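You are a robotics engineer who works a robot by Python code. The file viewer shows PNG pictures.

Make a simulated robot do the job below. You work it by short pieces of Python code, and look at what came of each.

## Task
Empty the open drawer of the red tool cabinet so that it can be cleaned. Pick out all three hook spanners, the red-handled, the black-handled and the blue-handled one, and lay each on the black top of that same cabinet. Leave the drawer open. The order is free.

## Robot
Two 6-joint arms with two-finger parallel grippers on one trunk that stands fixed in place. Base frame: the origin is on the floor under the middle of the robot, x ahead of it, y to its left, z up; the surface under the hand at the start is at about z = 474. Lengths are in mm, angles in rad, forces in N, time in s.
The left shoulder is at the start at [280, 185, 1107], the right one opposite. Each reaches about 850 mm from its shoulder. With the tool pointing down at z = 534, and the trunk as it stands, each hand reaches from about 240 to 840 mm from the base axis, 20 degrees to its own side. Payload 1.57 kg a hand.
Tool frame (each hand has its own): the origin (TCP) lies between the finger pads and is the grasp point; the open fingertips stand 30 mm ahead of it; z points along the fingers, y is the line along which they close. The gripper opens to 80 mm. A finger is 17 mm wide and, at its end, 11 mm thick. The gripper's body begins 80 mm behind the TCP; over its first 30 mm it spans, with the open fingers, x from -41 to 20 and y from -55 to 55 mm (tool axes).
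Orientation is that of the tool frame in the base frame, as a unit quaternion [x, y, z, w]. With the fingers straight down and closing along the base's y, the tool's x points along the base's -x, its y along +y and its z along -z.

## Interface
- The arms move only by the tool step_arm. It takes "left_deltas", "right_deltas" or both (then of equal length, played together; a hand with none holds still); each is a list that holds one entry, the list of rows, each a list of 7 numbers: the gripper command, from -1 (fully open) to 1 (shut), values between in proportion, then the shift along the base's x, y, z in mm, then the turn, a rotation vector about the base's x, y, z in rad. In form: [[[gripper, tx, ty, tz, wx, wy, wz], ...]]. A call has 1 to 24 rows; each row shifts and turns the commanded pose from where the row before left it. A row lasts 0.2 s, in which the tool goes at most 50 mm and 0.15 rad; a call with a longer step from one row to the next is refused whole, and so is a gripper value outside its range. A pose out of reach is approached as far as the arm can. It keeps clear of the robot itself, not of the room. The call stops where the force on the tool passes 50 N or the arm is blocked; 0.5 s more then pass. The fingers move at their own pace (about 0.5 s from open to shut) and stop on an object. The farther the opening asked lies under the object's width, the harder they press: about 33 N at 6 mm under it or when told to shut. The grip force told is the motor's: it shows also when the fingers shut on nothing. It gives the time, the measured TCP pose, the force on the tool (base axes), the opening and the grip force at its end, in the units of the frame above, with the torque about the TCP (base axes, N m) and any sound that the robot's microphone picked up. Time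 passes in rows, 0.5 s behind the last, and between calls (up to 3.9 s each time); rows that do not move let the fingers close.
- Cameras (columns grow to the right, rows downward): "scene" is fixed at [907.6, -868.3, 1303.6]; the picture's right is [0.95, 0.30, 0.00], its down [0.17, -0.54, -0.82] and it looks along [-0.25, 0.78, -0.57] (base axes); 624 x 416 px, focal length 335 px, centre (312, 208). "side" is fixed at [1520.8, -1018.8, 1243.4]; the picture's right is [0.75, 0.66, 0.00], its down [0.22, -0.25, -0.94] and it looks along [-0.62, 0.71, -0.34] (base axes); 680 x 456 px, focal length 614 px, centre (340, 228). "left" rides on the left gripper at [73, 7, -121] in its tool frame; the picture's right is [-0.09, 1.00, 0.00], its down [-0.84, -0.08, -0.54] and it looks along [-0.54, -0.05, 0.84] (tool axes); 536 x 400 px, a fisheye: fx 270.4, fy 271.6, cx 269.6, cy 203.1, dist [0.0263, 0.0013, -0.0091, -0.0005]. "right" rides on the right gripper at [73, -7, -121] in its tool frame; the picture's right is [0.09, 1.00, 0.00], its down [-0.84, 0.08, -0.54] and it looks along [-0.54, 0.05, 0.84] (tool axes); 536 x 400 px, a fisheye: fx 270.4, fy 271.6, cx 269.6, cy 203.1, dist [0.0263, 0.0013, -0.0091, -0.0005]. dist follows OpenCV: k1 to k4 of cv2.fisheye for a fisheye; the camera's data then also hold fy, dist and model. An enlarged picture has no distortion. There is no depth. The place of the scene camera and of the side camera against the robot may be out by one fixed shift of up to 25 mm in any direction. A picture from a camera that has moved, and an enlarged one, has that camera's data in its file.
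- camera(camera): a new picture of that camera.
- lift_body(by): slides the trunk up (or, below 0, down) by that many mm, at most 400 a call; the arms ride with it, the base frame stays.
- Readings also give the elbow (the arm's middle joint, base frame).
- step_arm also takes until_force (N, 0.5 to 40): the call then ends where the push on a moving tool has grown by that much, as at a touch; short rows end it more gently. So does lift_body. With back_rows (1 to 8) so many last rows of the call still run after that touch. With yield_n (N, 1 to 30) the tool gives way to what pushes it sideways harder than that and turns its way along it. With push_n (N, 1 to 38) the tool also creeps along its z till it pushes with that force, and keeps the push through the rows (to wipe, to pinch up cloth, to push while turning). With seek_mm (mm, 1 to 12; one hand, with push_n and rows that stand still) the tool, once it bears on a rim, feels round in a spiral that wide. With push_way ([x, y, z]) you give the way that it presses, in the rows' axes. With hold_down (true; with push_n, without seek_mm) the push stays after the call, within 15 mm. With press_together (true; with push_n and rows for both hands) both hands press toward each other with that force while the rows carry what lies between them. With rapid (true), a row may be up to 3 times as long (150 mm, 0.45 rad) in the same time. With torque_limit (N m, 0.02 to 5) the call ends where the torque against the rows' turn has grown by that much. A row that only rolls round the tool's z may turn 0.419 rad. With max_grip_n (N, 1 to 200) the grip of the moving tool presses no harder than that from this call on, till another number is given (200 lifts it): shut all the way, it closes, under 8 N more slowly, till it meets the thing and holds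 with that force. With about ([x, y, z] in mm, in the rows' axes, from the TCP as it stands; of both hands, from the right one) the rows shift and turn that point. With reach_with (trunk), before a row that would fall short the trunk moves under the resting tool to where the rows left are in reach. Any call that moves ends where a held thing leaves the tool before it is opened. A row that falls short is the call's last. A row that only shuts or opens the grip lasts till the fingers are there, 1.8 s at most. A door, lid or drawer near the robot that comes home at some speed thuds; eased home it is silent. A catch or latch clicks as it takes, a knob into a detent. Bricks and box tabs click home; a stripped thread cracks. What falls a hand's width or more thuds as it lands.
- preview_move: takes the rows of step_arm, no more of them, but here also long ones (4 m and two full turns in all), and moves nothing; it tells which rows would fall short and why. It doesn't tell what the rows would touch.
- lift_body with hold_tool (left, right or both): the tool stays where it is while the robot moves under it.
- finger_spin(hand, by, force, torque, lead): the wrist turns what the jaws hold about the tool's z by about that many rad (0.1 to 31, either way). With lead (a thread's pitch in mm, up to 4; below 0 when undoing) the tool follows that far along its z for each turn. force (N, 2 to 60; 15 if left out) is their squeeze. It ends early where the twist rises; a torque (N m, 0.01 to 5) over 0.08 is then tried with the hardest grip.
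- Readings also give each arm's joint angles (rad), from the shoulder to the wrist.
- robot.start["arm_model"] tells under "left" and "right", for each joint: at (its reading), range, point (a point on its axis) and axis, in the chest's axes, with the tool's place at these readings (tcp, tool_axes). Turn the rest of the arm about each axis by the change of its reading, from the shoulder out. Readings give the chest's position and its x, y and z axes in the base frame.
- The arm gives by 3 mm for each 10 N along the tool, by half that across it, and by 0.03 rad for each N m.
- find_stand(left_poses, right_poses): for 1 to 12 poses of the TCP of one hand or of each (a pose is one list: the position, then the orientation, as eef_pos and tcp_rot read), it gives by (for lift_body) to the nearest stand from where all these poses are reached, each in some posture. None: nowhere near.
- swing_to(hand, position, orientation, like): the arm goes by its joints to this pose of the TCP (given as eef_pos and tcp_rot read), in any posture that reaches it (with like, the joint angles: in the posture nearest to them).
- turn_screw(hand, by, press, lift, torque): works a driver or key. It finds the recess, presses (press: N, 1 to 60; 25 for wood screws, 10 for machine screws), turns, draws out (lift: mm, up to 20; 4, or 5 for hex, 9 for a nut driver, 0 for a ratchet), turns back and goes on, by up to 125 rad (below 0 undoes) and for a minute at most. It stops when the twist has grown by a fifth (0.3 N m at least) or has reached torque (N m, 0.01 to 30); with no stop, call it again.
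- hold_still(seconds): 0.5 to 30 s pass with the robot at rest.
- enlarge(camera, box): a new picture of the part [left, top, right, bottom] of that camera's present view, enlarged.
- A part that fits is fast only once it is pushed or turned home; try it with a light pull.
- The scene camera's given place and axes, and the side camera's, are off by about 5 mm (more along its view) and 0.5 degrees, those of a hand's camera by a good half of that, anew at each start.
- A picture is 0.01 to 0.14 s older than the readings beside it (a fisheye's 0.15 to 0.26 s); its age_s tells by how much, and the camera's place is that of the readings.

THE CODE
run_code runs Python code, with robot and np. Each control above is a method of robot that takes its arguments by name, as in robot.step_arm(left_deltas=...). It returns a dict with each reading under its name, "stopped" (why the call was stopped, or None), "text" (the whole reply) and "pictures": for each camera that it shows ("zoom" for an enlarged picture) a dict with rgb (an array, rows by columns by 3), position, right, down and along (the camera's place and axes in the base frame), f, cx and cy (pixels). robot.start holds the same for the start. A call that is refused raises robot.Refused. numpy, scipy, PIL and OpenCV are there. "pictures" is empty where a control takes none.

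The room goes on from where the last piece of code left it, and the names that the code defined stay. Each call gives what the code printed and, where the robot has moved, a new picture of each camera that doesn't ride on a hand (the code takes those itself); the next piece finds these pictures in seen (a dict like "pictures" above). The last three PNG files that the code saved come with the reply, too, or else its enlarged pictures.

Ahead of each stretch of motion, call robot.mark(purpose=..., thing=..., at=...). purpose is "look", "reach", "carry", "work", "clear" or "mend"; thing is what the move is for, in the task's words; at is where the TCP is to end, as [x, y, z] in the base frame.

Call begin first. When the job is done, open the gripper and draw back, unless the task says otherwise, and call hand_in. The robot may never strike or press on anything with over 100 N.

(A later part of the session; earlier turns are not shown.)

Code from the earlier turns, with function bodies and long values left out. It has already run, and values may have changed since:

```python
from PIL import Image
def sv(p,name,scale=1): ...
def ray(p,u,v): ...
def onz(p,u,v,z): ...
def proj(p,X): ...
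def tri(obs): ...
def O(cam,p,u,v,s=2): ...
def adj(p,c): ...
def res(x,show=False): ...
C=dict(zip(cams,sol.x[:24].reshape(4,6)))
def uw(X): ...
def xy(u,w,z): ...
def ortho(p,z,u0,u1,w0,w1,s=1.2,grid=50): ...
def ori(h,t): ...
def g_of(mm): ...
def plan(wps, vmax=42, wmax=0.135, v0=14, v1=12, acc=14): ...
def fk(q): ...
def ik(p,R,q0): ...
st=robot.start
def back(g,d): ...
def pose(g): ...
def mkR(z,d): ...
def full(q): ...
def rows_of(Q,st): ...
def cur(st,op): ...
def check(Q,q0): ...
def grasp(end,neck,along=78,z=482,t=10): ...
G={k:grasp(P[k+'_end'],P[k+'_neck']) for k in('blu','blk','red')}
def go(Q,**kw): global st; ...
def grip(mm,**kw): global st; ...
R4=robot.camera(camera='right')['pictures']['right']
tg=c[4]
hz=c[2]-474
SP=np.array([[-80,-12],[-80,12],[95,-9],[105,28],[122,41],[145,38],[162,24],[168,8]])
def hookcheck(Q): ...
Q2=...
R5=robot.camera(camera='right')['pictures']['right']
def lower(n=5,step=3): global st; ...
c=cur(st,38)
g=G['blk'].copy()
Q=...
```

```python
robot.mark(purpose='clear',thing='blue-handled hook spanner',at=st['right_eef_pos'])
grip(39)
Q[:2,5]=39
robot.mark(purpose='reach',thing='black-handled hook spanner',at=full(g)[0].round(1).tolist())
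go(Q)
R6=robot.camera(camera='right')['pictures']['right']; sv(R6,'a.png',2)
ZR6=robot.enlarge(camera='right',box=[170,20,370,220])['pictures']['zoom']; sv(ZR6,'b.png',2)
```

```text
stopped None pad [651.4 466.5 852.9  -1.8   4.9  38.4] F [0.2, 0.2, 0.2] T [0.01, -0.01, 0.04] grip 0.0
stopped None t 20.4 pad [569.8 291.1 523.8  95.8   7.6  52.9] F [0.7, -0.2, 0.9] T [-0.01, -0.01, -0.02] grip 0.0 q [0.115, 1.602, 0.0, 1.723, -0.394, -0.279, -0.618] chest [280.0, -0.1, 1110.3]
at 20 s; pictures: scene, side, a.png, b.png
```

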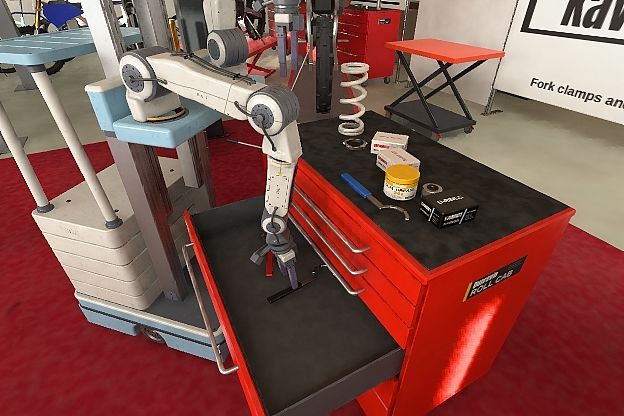

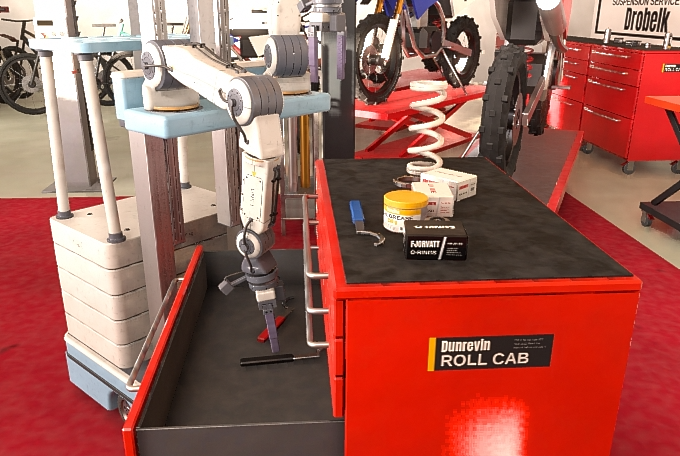

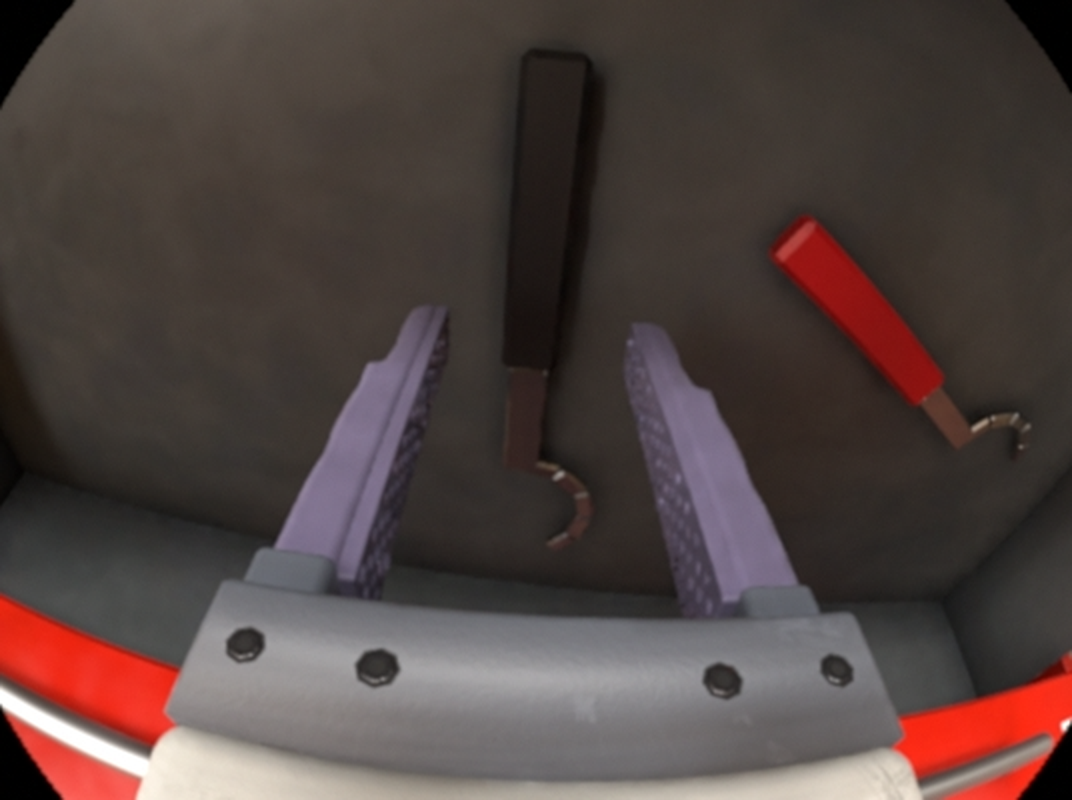

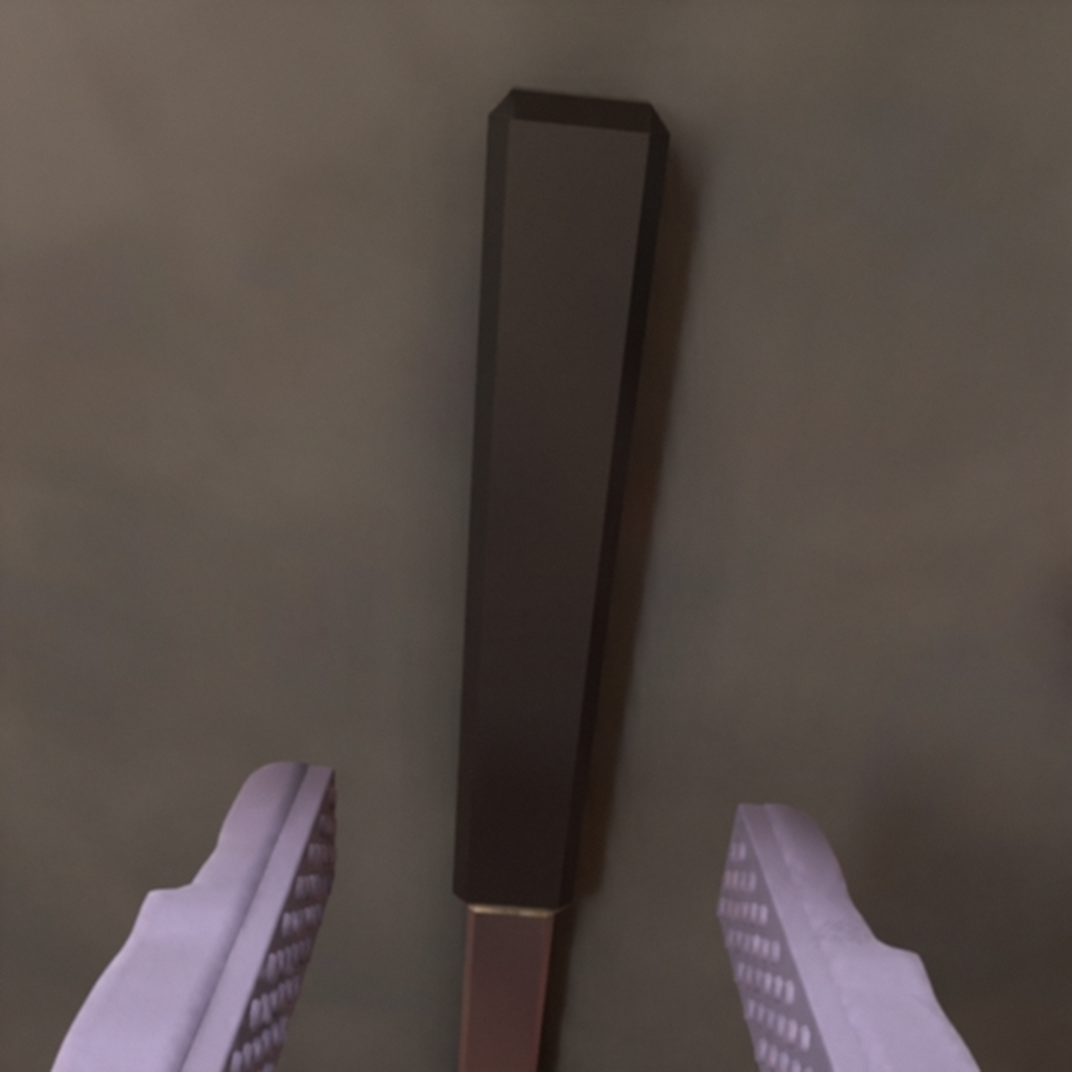

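```python
e=onz(ZR6,580/2,126/2,487); n=onz(ZR6,513/2,906/2,487); print(uw(e),uw(n))
g=grasp(e,n,z=482,t=8); g[:2]+=[0.5,0]; print(g); G['blk']=g
print('red',uw(onz(R6,801/2,247/2,487)),uw(onz(R6,932/2,394/2,487)))
Q=plan([cur(st,52),np.r_[g,46]],vmax=20,v0=14,v1=5,acc=9)
robot.mark(purpose='reach',thing='black-handled hook spanner',at=full(g)[0].round(1).tolist())
go(Q)
R7=robot.camera(camera='right')['pictures']['right']; sv(R7,'a.png',1.5)
```

```text
[579.2 212.1 487. ] [566.5 325.8 487. ]
[571.12985768 288.82639223 482.          96.37337463   8.        ]
red [481.7 251.3 487. ] [376.8 297.6 487. ]
stopped None t 21.7 pad [571.1 289.2 481.4  96.3   6.5  47.6] F [0.3, 0.0, -0.1] T [0.03, 0.0, -0.01] grip 0.0 q [0.11, 1.728, 0.0, 1.569, -0.368, -0.248, -0.646] chest [280.0, -0.1, 1110.3]
at 22 s; pictures: scene, side, a.png
```

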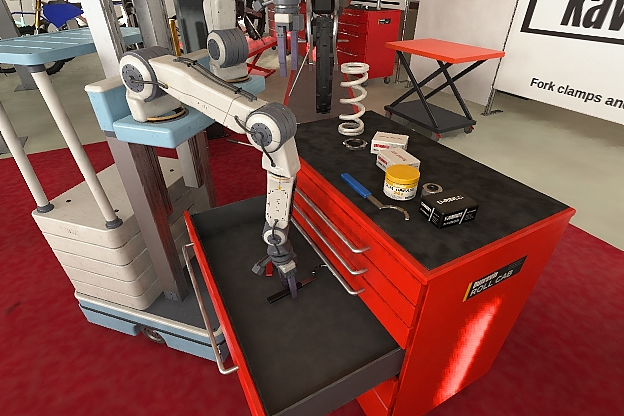

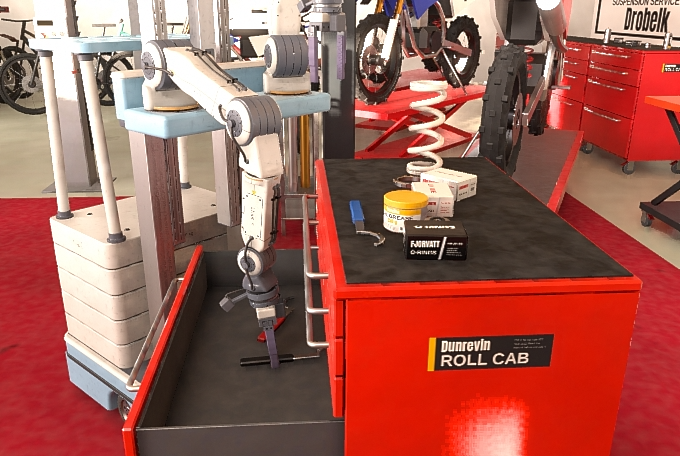

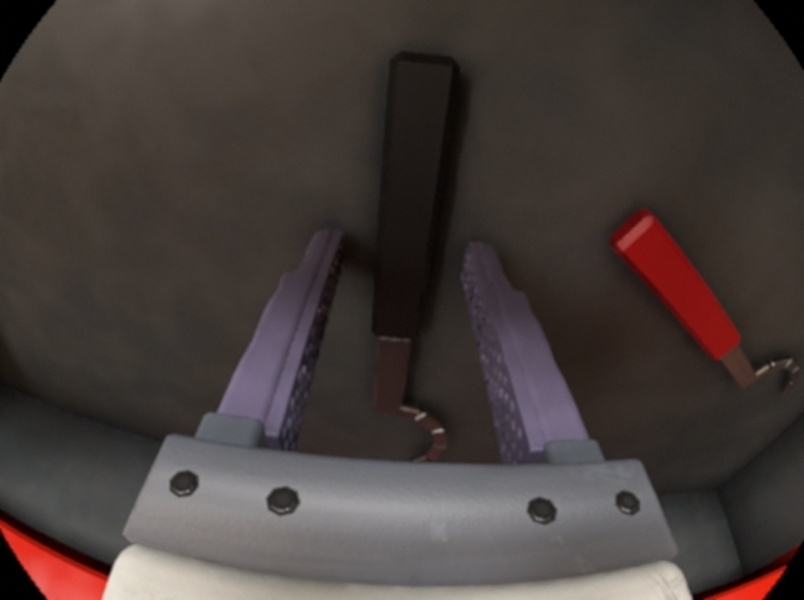

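```python
grip(0)
R8=robot.camera(camera='right')['pictures']['right']; sv(R8,'a.png',1.2)
c=cur(st,0); tg=c[4]; hz=c[2]-474; TOP=845
Q2=plan([c,[c[0]+1,c[1]-8,510,99,tg,0],[575,238,548,126,tg,0],[575,232,630,150,5,0],[562,262,810,165,4,0],[543,360,900,171,tg,0],[523,520,892,172,tg,0],[520,538,TOP+hz+8,172,tg,0]],vmax=44,wmax=.14,v0=10,v1=8,acc=12)
check(Q2,st['right_joint angles']); hookcheck(Q2); print(len(Q2))
print(robot.preview_move(right_deltas=[rows_of(Q2,st)])['text'])
```

```text
stopped None pad [570.9 289.1 481.3  96.3   6.5  21.3] F [-1.5, 0.1, 0.2] T [0.01, 0.0, 0.01] grip 33.2
[571 287 491  97   7   0] q [ 0.1   1.69  1.61 -0.28 -0.23 -0.73] e0 roll -1.1 wr [569. 265. 740.] fo [593. 285. 935.]
[572 281 510  99   7   0] q [ 0.12  1.63  1.69 -0.3  -0.25 -0.77] e0 roll -0.8 wr [572. 258. 759.] fo [600. 280. 954.]
[573 268 524 105   7   0] q [ 0.16  1.59  1.76 -0.33 -0.25 -0.89] e0 roll -0.6 wr [576. 245. 773.] fo [608. 268. 967.]
[574 253 532 113   7   0] q [ 0.2   1.56  1.79 -0.34 -0.25 -1.05] e0 roll -0.4 wr [581. 233. 781.] fo [616. 256. 975.]
[575 243 539 120   7   0] q [ 0.23  1.54  1.82 -0.33 -0.24 -1.22] e0 roll -0.2 wr [584. 226. 789.] fo [621. 248. 982.]
[575 237 552 128   7   0] q [ 0.23  1.5   1.86 -0.3  -0.22 -1.39] e0 roll 0.2 wr [586. 225. 802.] fo [622. 247. 995.]
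[575 235 572 136   6   0] q [ 0.23  1.44  1.91 -0.25 -0.2  -1.57] e0 roll 0.6 wr [586. 228. 822.] fo [ 622.  250. 1015.]
[575 233 597 143   6   0] q [ 0.22  1.36  1.98 -0.18 -0.17 -1.76] e0 roll 1.1 wr [586. 231. 847.] fo [ 620.  252. 1041.]
[575 232 634 151   5   0] q [ 0.21  1.25  2.07 -0.1  -0.14 -1.95] e0 roll 1.6 wr [585. 234. 884.] fo [ 615.  254. 1079.]
[574 235 676 155   5   0] q [ 0.19  1.11  2.16 -0.03 -0.09 -2.09] e0 roll 2.0 wr [582. 240. 926.] fo [ 604.  255. 1122.]
[571 240 717 159   4   0] q [ 0.16  0.98  2.23  0.   -0.03 -2.15] e0 roll 2.0 wr [579. 246. 967.] fo [ 590.  254. 1165.]
[567 248 759 162   4   0] q [ 0.14  0.84  2.28 -0.    0.06 -2.17] e0 roll 1.9 wr [ 576.  254. 1008.] fo [ 572.  252. 1206.]
[563 258 799 164   4   0] q [ 0.12  0.71  2.31  0.11  0.17 -2.31] e0 roll 1.3 wr [ 574.  261. 1049.] fo [ 554.  245. 1245.]
[558 276 837 167   4   0] q [ 0.09  0.59  2.29  0.19  0.31 -2.4 ] e0 roll 0.1 wr [ 576.  272. 1086.] fo [ 538.  240. 1278.]
[553 302 869 169   5   0] q [ 0.03  0.52  2.23  0.17  0.45 -2.35] e0 roll 0.0 wr [ 576.  298. 1118.] fo [ 520.  246. 1301.]
[547 335 893 170   6   0] q [-0.04  0.49  2.14  0.17  0.58 -2.3 ] e0 roll 0.0 wr [ 574.  331. 1142.] fo [ 508.  260. 1315.]
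[541 376 900 171   7   0] q [-0.12  0.53  2.03  0.16  0.65 -2.22] e0 roll 0.0 wr [ 569.  372. 1148.] fo [ 501.  286. 1314.]
[535 417 899 172   7   0] q [-0.19  0.6   1.9   0.16  0.7  -2.14] e0 roll 0.0 wr [ 564.  413. 1148.] fo [ 496.  314. 1306.]
[531 459 898 172   7   0] q [-0.25  0.67  1.75  0.15  0.77 -2.07] e0 roll 0.0 wr [ 559.  455. 1146.] fo [ 492.  343. 1295.]
[526 501 895 172   7   0] q [-0.3   0.76  1.59  0.14  0.84 -2.01] e0 roll 0.0 wr [ 554.  497. 1143.] fo [ 488.  371. 1281.]
[522 528 885 172   7   0] q [-0.33  0.83  1.47  0.14  0.88 -1.97] e0 roll 0.0 wr [ 550.  524. 1133.] fo [ 486.  391. 1266.]
[520 535 867 172   7   0] q [-0.34  0.88  1.44  0.14  0.86 -1.97] e0 roll 0.0 wr [ 549.  531. 1116.] fo [ 486.  400. 1251.]
[520 538 860 172   7   0] q [-0.35  0.9   1.43  0.14  0.85 -1.97] e0 roll 0.0 wr [ 548.  534. 1109.] fo [ 487.  404. 1245.]
z 491  u 516..593  w 206..453
z 510  u 511..596  w 200..445
z 524  u 499..605  w 187..428
z 532  u 483..616  w 175..405
z 539  u 469..626  w 167..384
z 552  u 456..634  w 167..365
z 572  u 442..641  w 170..346
z 597  u 431..646  w 175..327
z 634  u 422..651  w 182..307
z 676  u 416..651  w 191..298
z 717  u 411..650  w 200..294
z 759  u 405..647  w 211..294
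z 799  u 399..644  w 225..296
z 837  u 393..639  w 246..306
z 869  u 387..634  w 275..329
z 893  u 380..628  w 310..360
z 900  u 373..622  w 352..399
z 899  u 368..616  w 394..440
z 898  u 363..611  w 436..482
z 895  u 358..607  w 477..523
z 885  u 354..603  w 504..550
z 867  u 353..601  w 512..557
z 860  u 353..601  w 514..560
23
every row is in reach
at 22 s; pictures: scene, side, a.png
```

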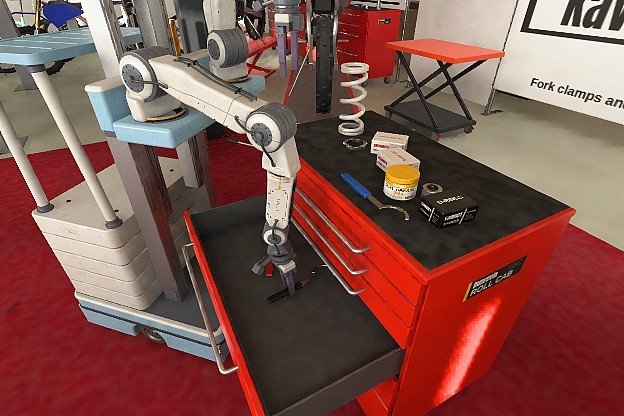

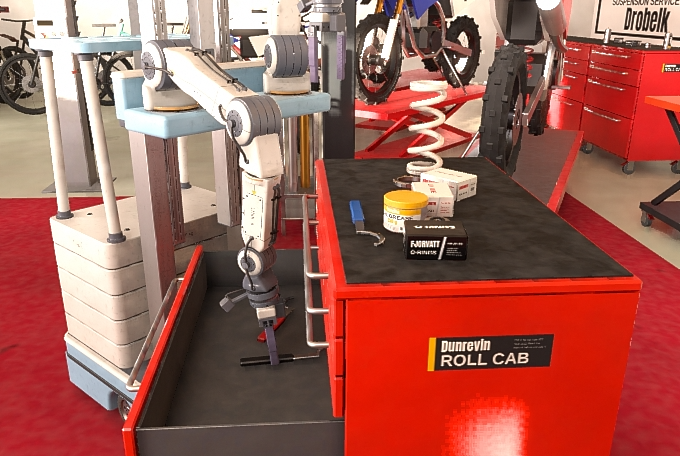

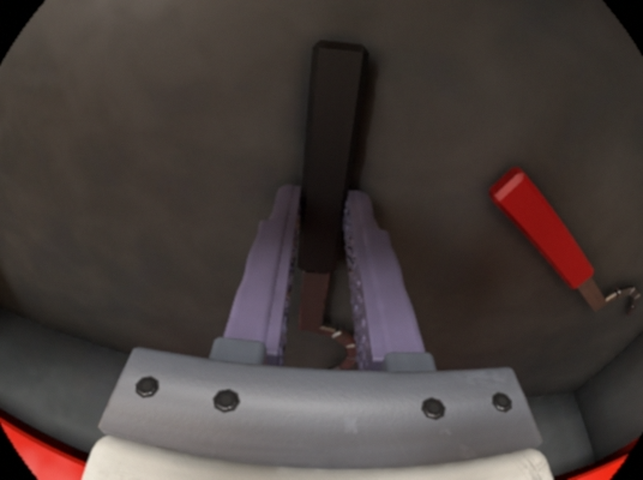

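```python
robot.mark(purpose='carry',thing='black-handled hook spanner',at=full([520,538,TOP+hz,172,tg])[0].round(1).tolist())
go(Q2)
R9=robot.camera(camera='right')['pictures']['right']; sv(R9,'a.png',1.5)
sv(robot.enlarge(camera='scene',box=[260,100,440,225])['pictures']['zoom'],'b.png',1.5)
```

```text
stopped None t 27.4 pad [520.6 538.6 860.9 171.8   6.3  21.3] F [-0.4, 0.7, -1.2] T [-0.04, -0.01, -0.01] grip 33.2 q [-0.349, 0.906, 0.0, 1.426, 0.138, 0.846, -1.957] chest [280.0, -0.1, 1110.3]
at 27 s; pictures: scene, side, a.png, b.png
```

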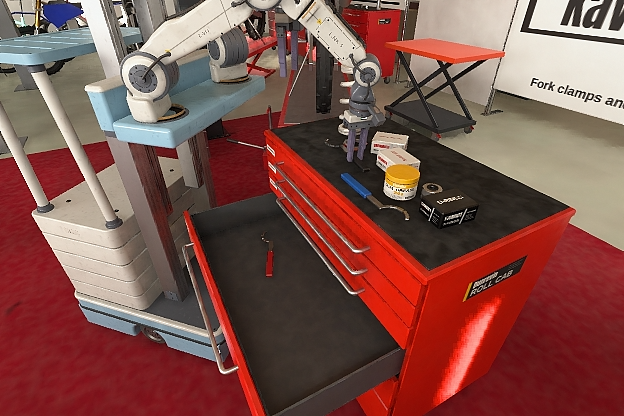

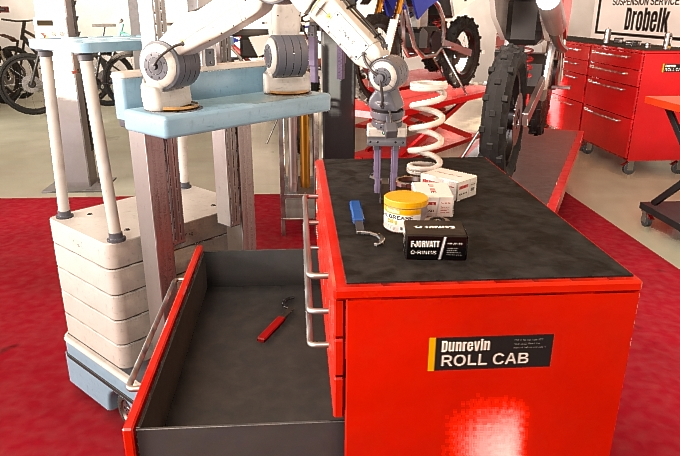

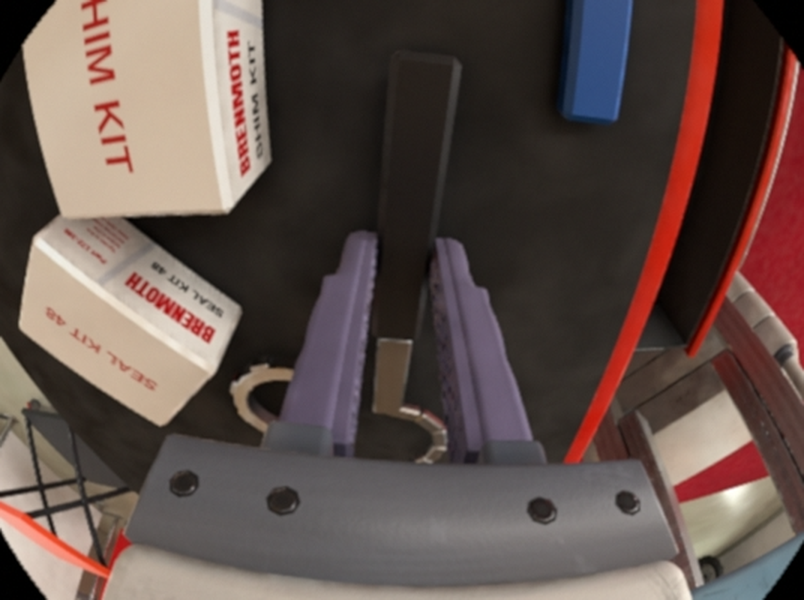

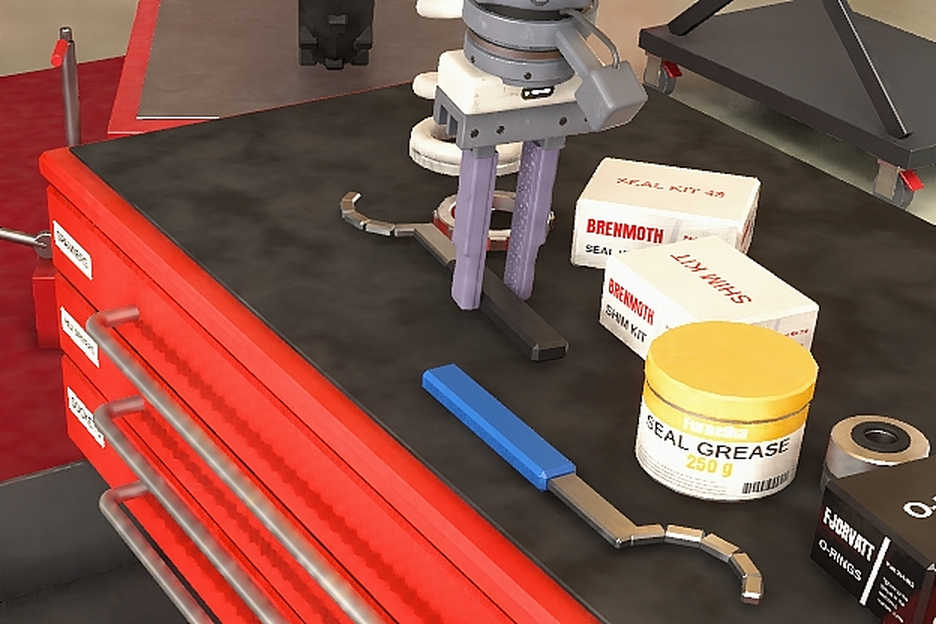

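```python
lower(n=5,step=3)
R10=robot.camera(camera='right')['pictures']['right']; sv(R10,'a.png',1.2)
c=cur(st,39); g=grasp(xy(482.3,251.5,487),xy(376.8,298.5,487),z=482.3,t=12); print(g); G['red']=g
Q=plan([c,[c[0]+2,c[1]-3,c[2]+34,172,c[4],39],[512,440,912,170,6,44],[485,300,870,165,5,50],[452,255,740,160,8,52],[g[0]+12,g[1]-12,590,g[3],12,52],[g[0]+4,g[1]-2,525,g[3],g[4],52]],vmax=44,wmax=.14,v0=14,v1=10)
check(np.vstack([Q,np.r_[g,46]]),st['right_joint angles']); print(len(Q))
print(robot.preview_move(right_deltas=[rows_of(np.vstack([Q,np.r_[g,46]]),st)])['text'])
```

```text
stopped stopped in row 5 (right hand): the force on the tool changed by as much as was asked; the commanded pose now lies on the row's line, as far along as the tool got pad [519.9 539.3 851.6 171.8   6.3  21.3] F [-1.1, 0.7, -2.3] T [-0.05, -0.02, 0.02]
[411.28091698 283.13883319 482.3        155.98714112  12.        ]
[521 539 865 172   6  39] q [-0.35  0.89  1.42  0.14  0.86 -1.96] e0 roll 0.0 wr [ 548.  535. 1113.] fo [ 486.  403. 1248.]
[522 533 890 172   6  39] q [-0.34  0.83  1.44  0.13  0.9  -1.96] e0 roll 0.0 wr [ 549.  529. 1139.] fo [ 484.  393. 1267.]
[518 496 905 171   6  41] q [-0.32  0.72  1.62  0.14  0.84 -1.98] e0 roll 0.0 wr [ 545.  492. 1154.] fo [ 480.  365. 1291.]
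[514 455 911 170   6  43] q [-0.28  0.61  1.8   0.14  0.76 -2.01] e0 roll 0.0 wr [ 540.  451. 1160.] fo [ 476.  336. 1308.]
[508 414 910 169   6  45] q [-0.25  0.53  1.98  0.15  0.68 -2.04] e0 roll 0.0 wr [ 533.  409. 1159.] fo [ 473.  308. 1318.]
[502 373 902 168   6  47] q [-0.21  0.47  2.14  0.17  0.58 -2.08] e0 roll 0.0 wr [ 526.  368. 1151.] fo [ 470.  283. 1322.]
[495 334 889 167   5  49] q [-0.16  0.43  2.29  0.19  0.46 -2.13] e0 roll 0.0 wr [ 517.  329. 1138.] fo [ 469.  263. 1319.]
[485 299 869 165   5  50] q [-0.12  0.44  2.42  0.25  0.32 -2.21] e0 roll 0.1 wr [ 505.  294. 1118.] fo [ 471.  250. 1308.]
[474 277 835 163   6  51] q [-0.17  0.54  2.51  0.11  0.13 -2.01] e0 roll 1.4 wr [ 481.  281. 1085.] fo [ 469.  265. 1282.]
[464 264 796 162   7  52] q [-0.18  0.68  2.54  0.   -0.05 -1.86] e0 roll 1.8 wr [ 469.  270. 1046.] fo [ 478.  283. 1244.]
[456 256 756 161   8  52] q [-0.12  0.85  2.53 -0.32 -0.21 -1.58] e0 roll 0.9 wr [ 474.  253. 1005.] fo [ 502.  290. 1198.]
[447 256 715 159   9  52] q [-0.07  1.02  2.47 -0.46 -0.33 -1.49] e0 roll 0.0 wr [482. 242. 962.] fo [ 526.  293. 1149.]
[438 260 674 158  10  52] q [-0.08  1.17  2.39 -0.45 -0.4  -1.48] e0 roll 0.0 wr [479. 243. 920.] fo [ 531.  304. 1102.]
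[430 265 633 157  11  52] q [-0.1   1.31  2.28 -0.46 -0.44 -1.43] e0 roll 0.0 wr [476. 245. 878.] fo [ 531.  312. 1056.]
[424 271 592 156  12  52] q [-0.12  1.44  2.16 -0.47 -0.46 -1.39] e0 roll 0.0 wr [471. 250. 837.] fo [ 526.  320. 1014.]
[419 276 557 156  12  52] q [-0.15  1.55  2.05 -0.48 -0.46 -1.35] e0 roll 0.0 wr [466. 255. 801.] fo [518. 325. 979.]
[416 280 534 156  12  52] q [-0.17  1.61  1.97 -0.49 -0.45 -1.32] e0 roll 0.0 wr [464. 258. 779.] fo [513. 328. 958.]
[415 281 525 156  12  52] q [-0.18  1.64  1.94 -0.5  -0.44 -1.31] e0 roll 0.0 wr [463. 260. 770.] fo [510. 329. 949.]
[411 283 482 156  12  46] q [-0.2   1.76  1.78 -0.53 -0.42 -1.25] e0 roll 0.0 wr [459. 262. 727.] fo [502. 327. 909.]
18
right hand would fall short: row 10, 11, 12, 13, 14, 15, 16, 17, 19 (row 10: joint 3 at its end (1 is at the shoulder); short by 13.0 mm and 0.0 rad; another posture of the arm reaches the last pose; with reach_with the robot looks for a place from which the rows are in reach)
at 29 s; pictures: scene, side, a.png
```

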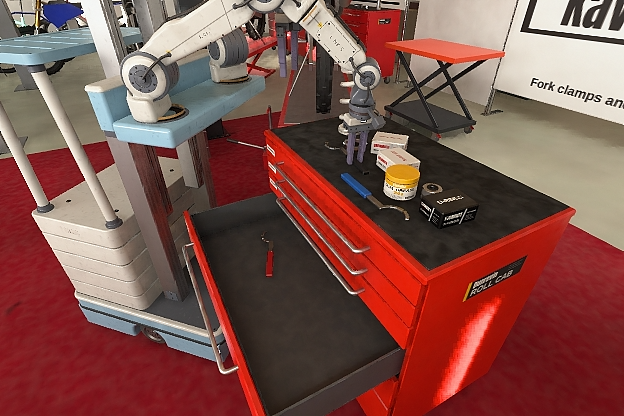

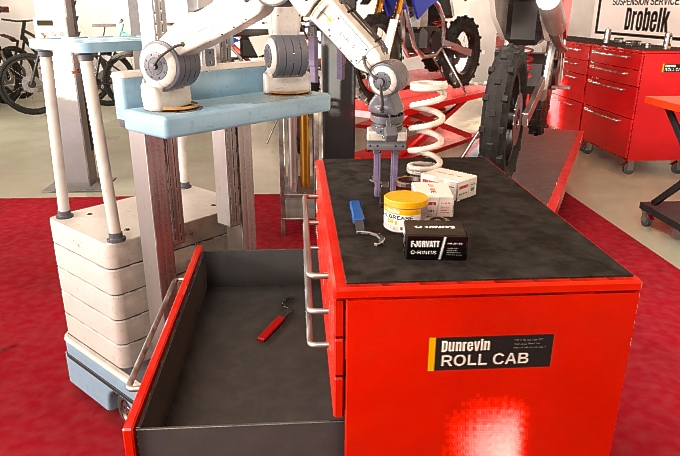

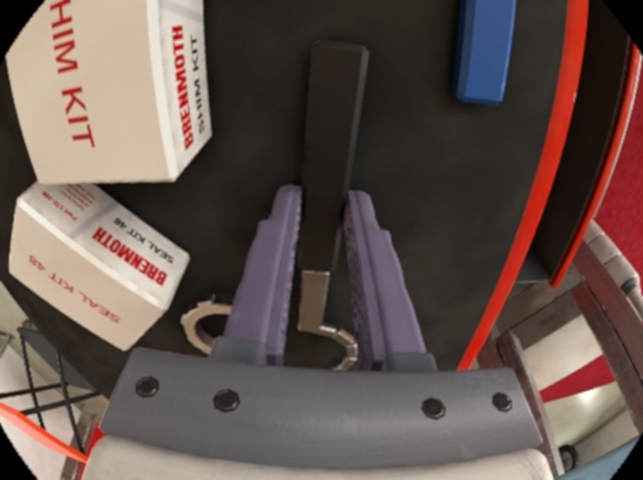

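```python
Q=plan([c,[c[0]+2,c[1]-3,c[2]+34,172,c[4],39],[525,440,912,170,5,44],[530,305,870,165,3,50],[515,262,745,160,5,52],[445,266,610,g[3],11,52],[g[0]+4,g[1]-2,525,g[3],g[4],52]],vmax=44,wmax=.14,v0=14,v1=10)
check(np.vstack([Q,np.r_[g,46]]),st['right_joint angles']); print(len(Q))
print(robot.preview_move(right_deltas=[rows_of(np.vstack([Q,np.r_[g,46]]),st)])['text'])
```

```text
[521 539 865 172   6  39] q [-0.35  0.89  1.42  0.14  0.86 -1.96] e0 roll 0.0 wr [ 548.  535. 1114.] fo [ 486.  403. 1248.]
[522 533 891 172   6  39] q [-0.34  0.83  1.44  0.13  0.9  -1.96] e0 roll 0.0 wr [ 549.  529. 1139.] fo [ 484.  393. 1268.]
[524 495 905 171   6  41] q [-0.31  0.72  1.62  0.13  0.84 -1.98] e0 roll 0.0 wr [ 548.  492. 1154.] fo [ 483.  365. 1291.]
[525 453 911 170   5  43] q [-0.27  0.62  1.79  0.12  0.77 -2.01] e0 roll 0.0 wr [ 547.  450. 1160.] fo [ 481.  335. 1308.]
[526 411 910 169   5  45] q [-0.22  0.54  1.95  0.12  0.68 -2.04] e0 roll 0.0 wr [ 546.  407. 1159.] fo [ 481.  306. 1317.]
[528 370 901 168   4  47] q [-0.16  0.49  2.1   0.11  0.58 -2.08] e0 roll 0.0 wr [ 544.  366. 1150.] fo [ 484.  282. 1319.]
[529 330 886 166   3  49] q [-0.1   0.47  2.23  0.11  0.47 -2.12] e0 roll 0.0 wr [ 543.  326. 1135.] fo [ 489.  261. 1314.]
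[530 297 860 164   3  50] q [-0.03  0.5   2.33  0.14  0.33 -2.19] e0 roll 0.0 wr [ 542.  293. 1110.] fo [ 502.  250. 1299.]
[526 278 822 163   4  51] q [-0.02  0.61  2.38  0.11  0.18 -2.15] e0 roll 0.9 wr [ 535.  280. 1072.] fo [ 514.  258. 1268.]
[521 266 782 161   4  52] q [-0.02  0.75  2.39 -0.    0.03 -2.01] e0 roll 1.6 wr [ 527.  272. 1032.] fo [ 527.  272. 1230.]
[514 262 740 160   5  52] q [-0.02  0.9   2.37 -0.03 -0.09 -1.95] e0 roll 1.8 wr [520. 268. 990.] fo [ 538.  286. 1187.]
[498 262 701 158   7  52] q [-0.02  1.04  2.34 -0.26 -0.2  -1.7 ] e0 roll 1.1 wr [514. 261. 950.] fo [ 546.  294. 1143.]
[476 264 665 157   9  52] q [-0.01  1.18  2.29 -0.46 -0.3  -1.51] e0 roll 0.1 wr [509. 250. 912.] fo [ 554.  295. 1100.]
[454 265 628 156  11  52] q [-0.04  1.31  2.23 -0.48 -0.38 -1.46] e0 roll 0.0 wr [496. 247. 874.] fo [ 548.  304. 1056.]
[437 268 590 156  11  52] q [-0.08  1.44  2.14 -0.47 -0.43 -1.43] e0 roll 0.0 wr [482. 248. 835.] fo [ 537.  313. 1014.]
[425 274 556 156  12  52] q [-0.13  1.55  2.04 -0.48 -0.45 -1.37] e0 roll 0.0 wr [472. 253. 800.] fo [524. 322. 979.]
[418 279 534 156  12  52] q [-0.16  1.61  1.97 -0.49 -0.45 -1.33] e0 roll 0.0 wr [465. 258. 779.] fo [514. 327. 958.]
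[415 281 525 156  12  52] q [-0.18  1.64  1.94 -0.5  -0.44 -1.31] e0 roll 0.0 wr [463. 260. 770.] fo [510. 329. 949.]
[411 283 482 156  12  46] q [-0.2   1.76  1.78 -0.53 -0.42 -1.25] e0 roll 0.0 wr [459. 262. 727.] fo [502. 327. 909.]
18
every row is in reach
at 29 s; pictures: scene, side
```

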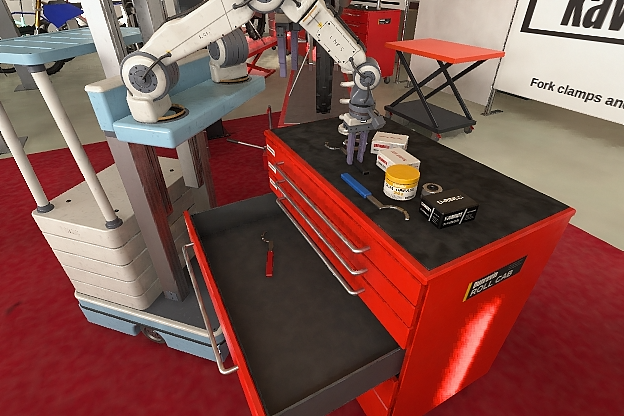

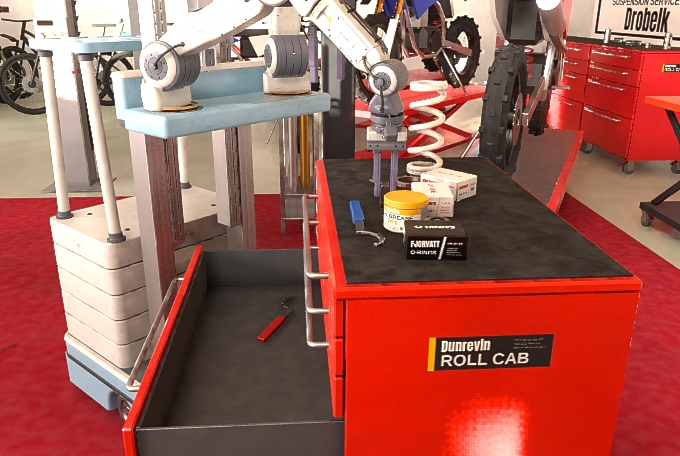

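```python
robot.mark(purpose='clear',thing='black-handled hook spanner',at=st['right_eef_pos'])
grip(39)
robot.mark(purpose='reach',thing='red-handled hook spanner',at=full(g)[0].round(1).tolist())
go(Q)
R11=robot.camera(camera='right')['pictures']['right']; sv(R11,'a.png',1.5)
ZR11=robot.enlarge(camera='right',box=[170,20,370,220])['pictures']['zoom']; sv(ZR11,'b.png',2)
```

```text
stopped None pad [519.9 539.5 851.8 171.8   6.3  39.2] F [0.3, 0.7, 0.1] T [-0.02, 0.01, 0.0] grip 0.1
stopped None t 33.6 pad [415.7 281.1 525.8 156.3  11.9  50.3] F [0.0, -0.4, -0.2] T [-0.05, 0.0, -0.02] grip 0.0 q [-0.18, 1.649, 0.0, 1.932, -0.49, -0.449, -1.319] chest [280.0, -0.1, 1110.3]
at 34 s; pictures: scene, side, a.png, b.png
```

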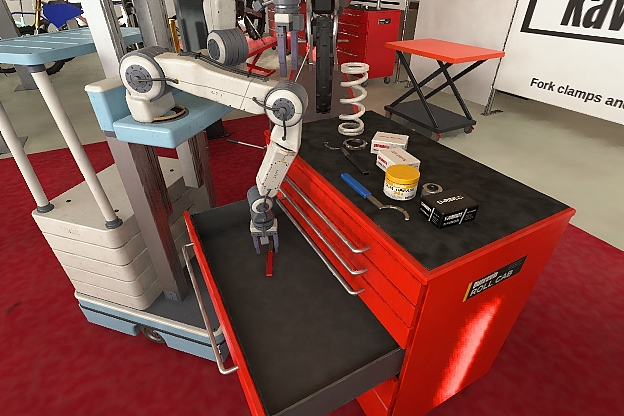

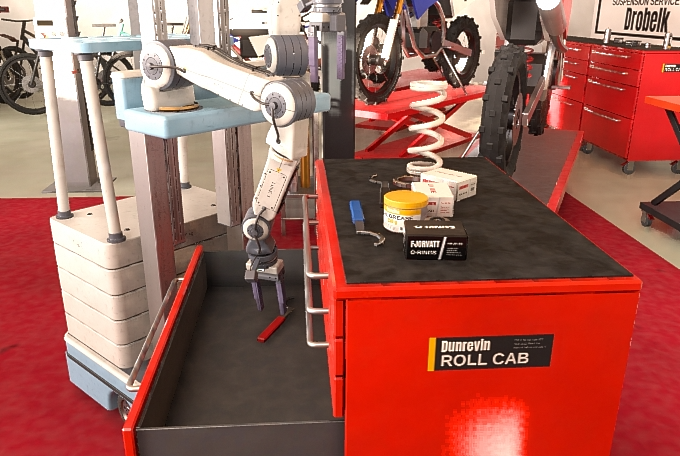

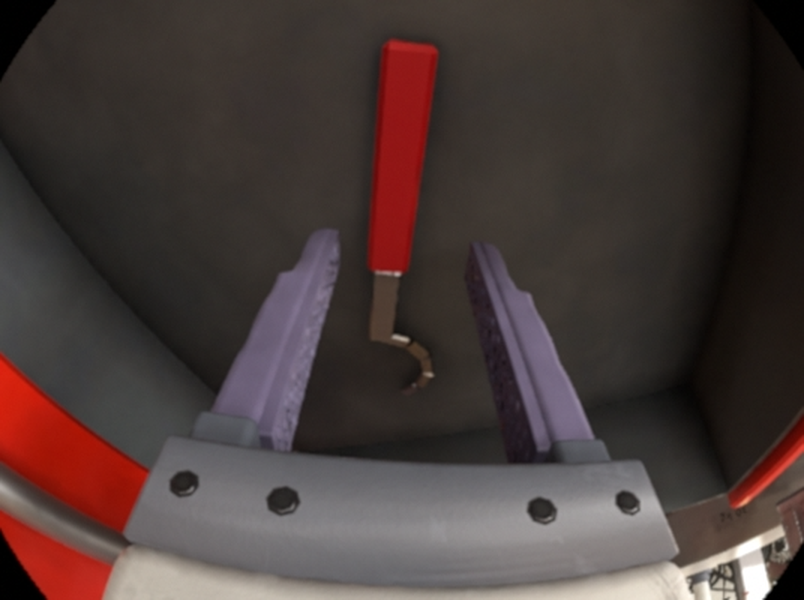

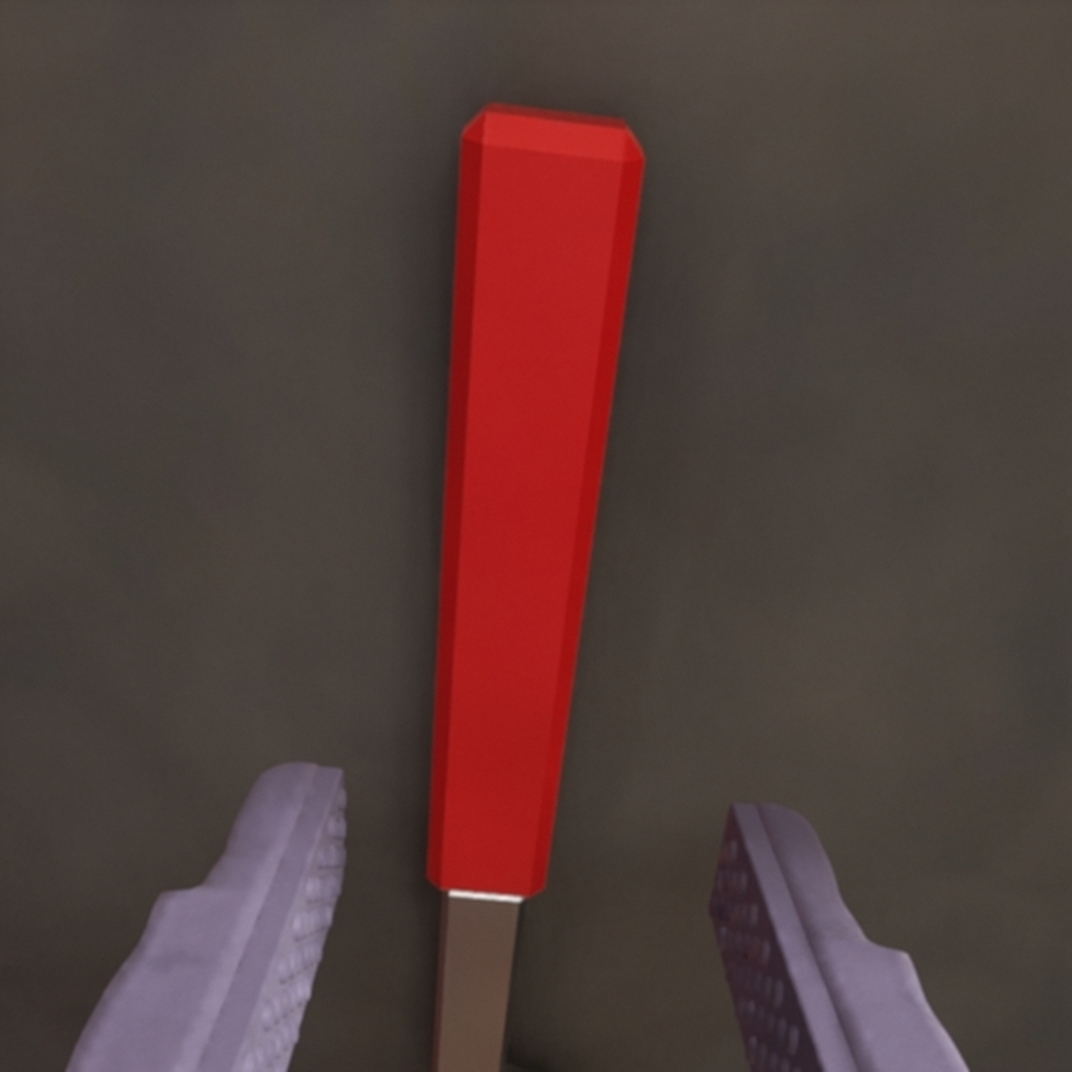

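```python
e=onz(ZR11,554/2,153/2,487); n=onz(ZR11,486/2,892/2,487); print(uw(e),uw(n))
g=grasp(e,n,z=481.8,t=12); g[:2]+=[0.2,0.5]; print(g); G['red']=g
Q=plan([cur(st,50),np.r_[g,46]],vmax=20,v0=14,v1=5,acc=9)
robot.mark(purpose='reach',thing='red-handled hook spanner',at=full(g)[0].round(1).tolist())
go(Q)
R12=robot.camera(camera='right')['pictures']['right']; sv(R12,'a.png',1.5)
```

```text
[484.7 255.3 487. ] [380.3 302.4 487. ]
[414.46941989 287.57471574 481.8        155.71751133  12.        ]
stopped None t 34.7 pad [414.1 286.9 482.4 156.   11.9  47.7] F [0.0, 0.0, -0.4] T [0.01, 0.0, 0.02] grip 0.1 q [-0.195, 1.772, 0.0, 1.758, -0.541, -0.41, -1.239] chest [280.0, -0.1, 1110.3]
at 35 s; pictures: scene, side, a.png
```

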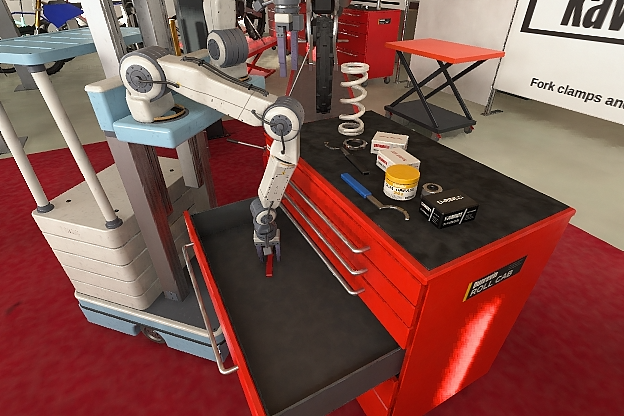

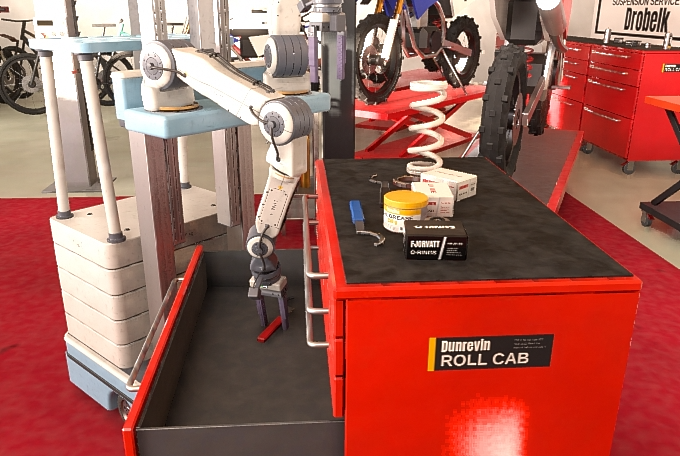

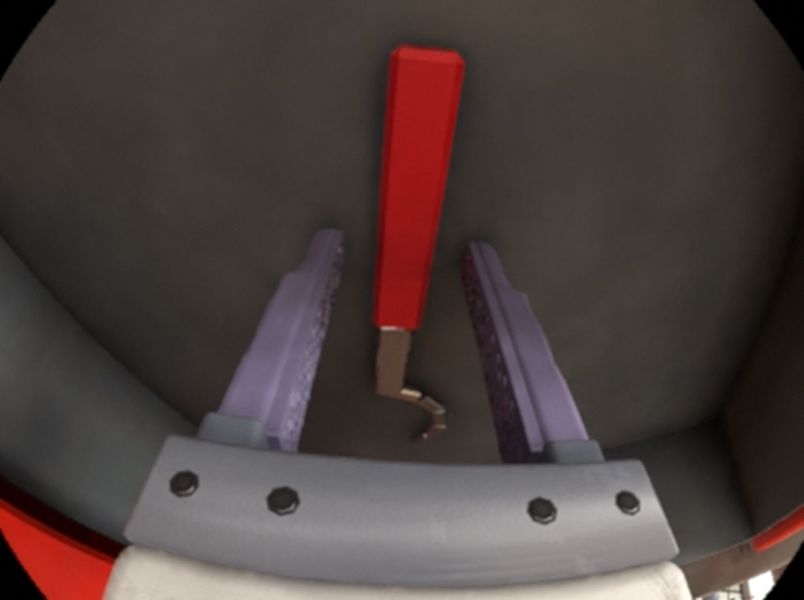

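```python
grip(0)
R13=robot.camera(camera='right')['pictures']['right']; sv(R13,'a.png',1.2)
c=cur(st,0); tg=c[4]; hz=c[2]-474; TOP=844.5
Q2=plan([c,[c[0]+4,c[1]-4,515,157,tg,0],[447,266,612,161,11,0],[515,260,745,166,6,0],[516,300,872,170,7,0],[492,390,905,172,11,0],[471,458,890,172,tg,0],[468,471,TOP+hz+8,172,tg,0]],vmax=43,wmax=.14,v0=10,v1=8,acc=12)
check(Q2,st['right_joint angles']); hookcheck(Q2); print(len(Q2))
r=np.array(rows_of(Q2,st)); print(np.linalg.norm(r[:,1:4],axis=1).max(),np.linalg.norm(r[:,4:],axis=1).max())
print(robot.preview_move(right_deltas=[r.tolist()])['text'])
Image.fromarray(ortho(adj(robot.camera(camera='left')['pictures']['left'],C['L']),850,200,750,380,700,s=1.6)).save('b.png')
```

```text
stopped None pad [414.1 286.8 482.4 156.   12.   21.3] F [0.2, -0.1, 0.4] T [0.0, -0.02, 0.04] grip 33.2
[415 286 492 156  12   0] q [-0.19  1.73  1.81 -0.54 -0.41 -1.26] e0 roll 0.0 wr [463. 265. 737.] fo [506. 328. 919.]
[418 283 513 157  12   0] q [-0.18  1.67  1.89 -0.52 -0.42 -1.3 ] e0 roll 0.0 wr [466. 263. 758.] fo [511. 328. 939.]
[425 277 545 158  12   0] q [-0.14  1.57  2.   -0.5  -0.42 -1.37] e0 roll 0.0 wr [472. 258. 790.] fo [522. 324. 970.]
[437 270 585 160  11   0] q [-0.09  1.45  2.12 -0.49 -0.41 -1.46] e0 roll 0.0 wr [484. 252. 830.] fo [ 536.  316. 1010.]
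[452 265 624 161  11   0] q [-0.05  1.32  2.21 -0.51 -0.36 -1.52] e0 roll 0.0 wr [496. 250. 870.] fo [ 548.  306. 1052.]
[474 263 660 163   9   0] q [-0.02  1.19  2.27 -0.46 -0.28 -1.6 ] e0 roll 0.4 wr [508. 254. 907.] fo [ 552.  300. 1095.]
[498 261 695 164   7   0] q [-0.03  1.06  2.31 -0.24 -0.18 -1.82] e0 roll 1.8 wr [515. 264. 944.] fo [ 547.  297. 1137.]
[514 260 733 166   6   0] q [-0.02  0.92  2.35 -0.01 -0.08 -2.07] e0 roll 2.6 wr [523. 269. 983.] fo [ 541.  288. 1179.]
[515 263 775 167   6   0] q [-0.02  0.77  2.39 -0.    0.03 -2.1 ] e0 roll 2.7 wr [ 525.  272. 1025.] fo [ 528.  276. 1223.]
[516 272 816 168   6   0] q [-0.02  0.63  2.39  0.18  0.18 -2.31] e0 roll 1.8 wr [ 531.  277. 1066.] fo [ 515.  260. 1262.]
[516 288 855 169   7   0] q [-0.    0.52  2.35  0.28  0.35 -2.44] e0 roll 0.0 wr [ 544.  283. 1104.] fo [ 507.  246. 1294.]
[513 317 884 171   8   0] q [-0.06  0.46  2.27  0.24  0.5  -2.35] e0 roll 0.0 wr [ 547.  312. 1132.] fo [ 494.  252. 1314.]
[503 355 900 172  10   0] q [-0.13  0.47  2.16  0.26  0.61 -2.3 ] e0 roll 0.0 wr [ 544.  349. 1146.] fo [ 485.  272. 1319.]
[491 395 905 172  11   0] q [-0.21  0.52  2.04  0.28  0.68 -2.24] e0 roll 0.0 wr [ 538.  388. 1150.] fo [ 479.  297. 1316.]
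[478 435 899 172  12   0] q [-0.28  0.59  1.92  0.29  0.72 -2.17] e0 roll 0.0 wr [ 529.  428. 1144.] fo [ 472.  326. 1304.]
[470 461 886 172  12   0] q [-0.32  0.66  1.84  0.3   0.73 -2.13] e0 roll 0.0 wr [ 522.  454. 1131.] fo [ 469.  348. 1290.]
[468 469 868 172  12   0] q [-0.33  0.72  1.82  0.31  0.7  -2.13] e0 roll 0.0 wr [ 520.  462. 1113.] fo [ 470.  360. 1275.]
[468 471 861 172  12   0] q [-0.34  0.74  1.81  0.32  0.69 -2.13] e0 roll 0.0 wr [ 520.  464. 1105.] fo [ 471.  363. 1269.]
z 492  u 257..493  w 243..346
z 513  u 259..496  w 241..341
z 545  u 265..503  w 236..332
z 585  u 277..516  w 231..320
z 624  u 290..532  w 228..311
z 660  u 311..554  w 228..305
z 695  u 334..578  w 228..299
z 733  u 349..594  w 229..294
z 775  u 350..596  w 233..293
z 816  u 350..597  w 244..301
z 855  u 349..597  w 262..315
z 884  u 346..594  w 292..342
z 900  u 335..583  w 331..378
z 905  u 323..571  w 371..417
z 899  u 311..559  w 411..457
z 886  u 303..551  w 438..484
z 868  u 301..549  w 445..491
z 861  u 301..549  w 447..493
18
42.081362900719604 0.0843129200181705
every row is in reach
at 36 s; pictures: scene, side, a.png, b.png
```

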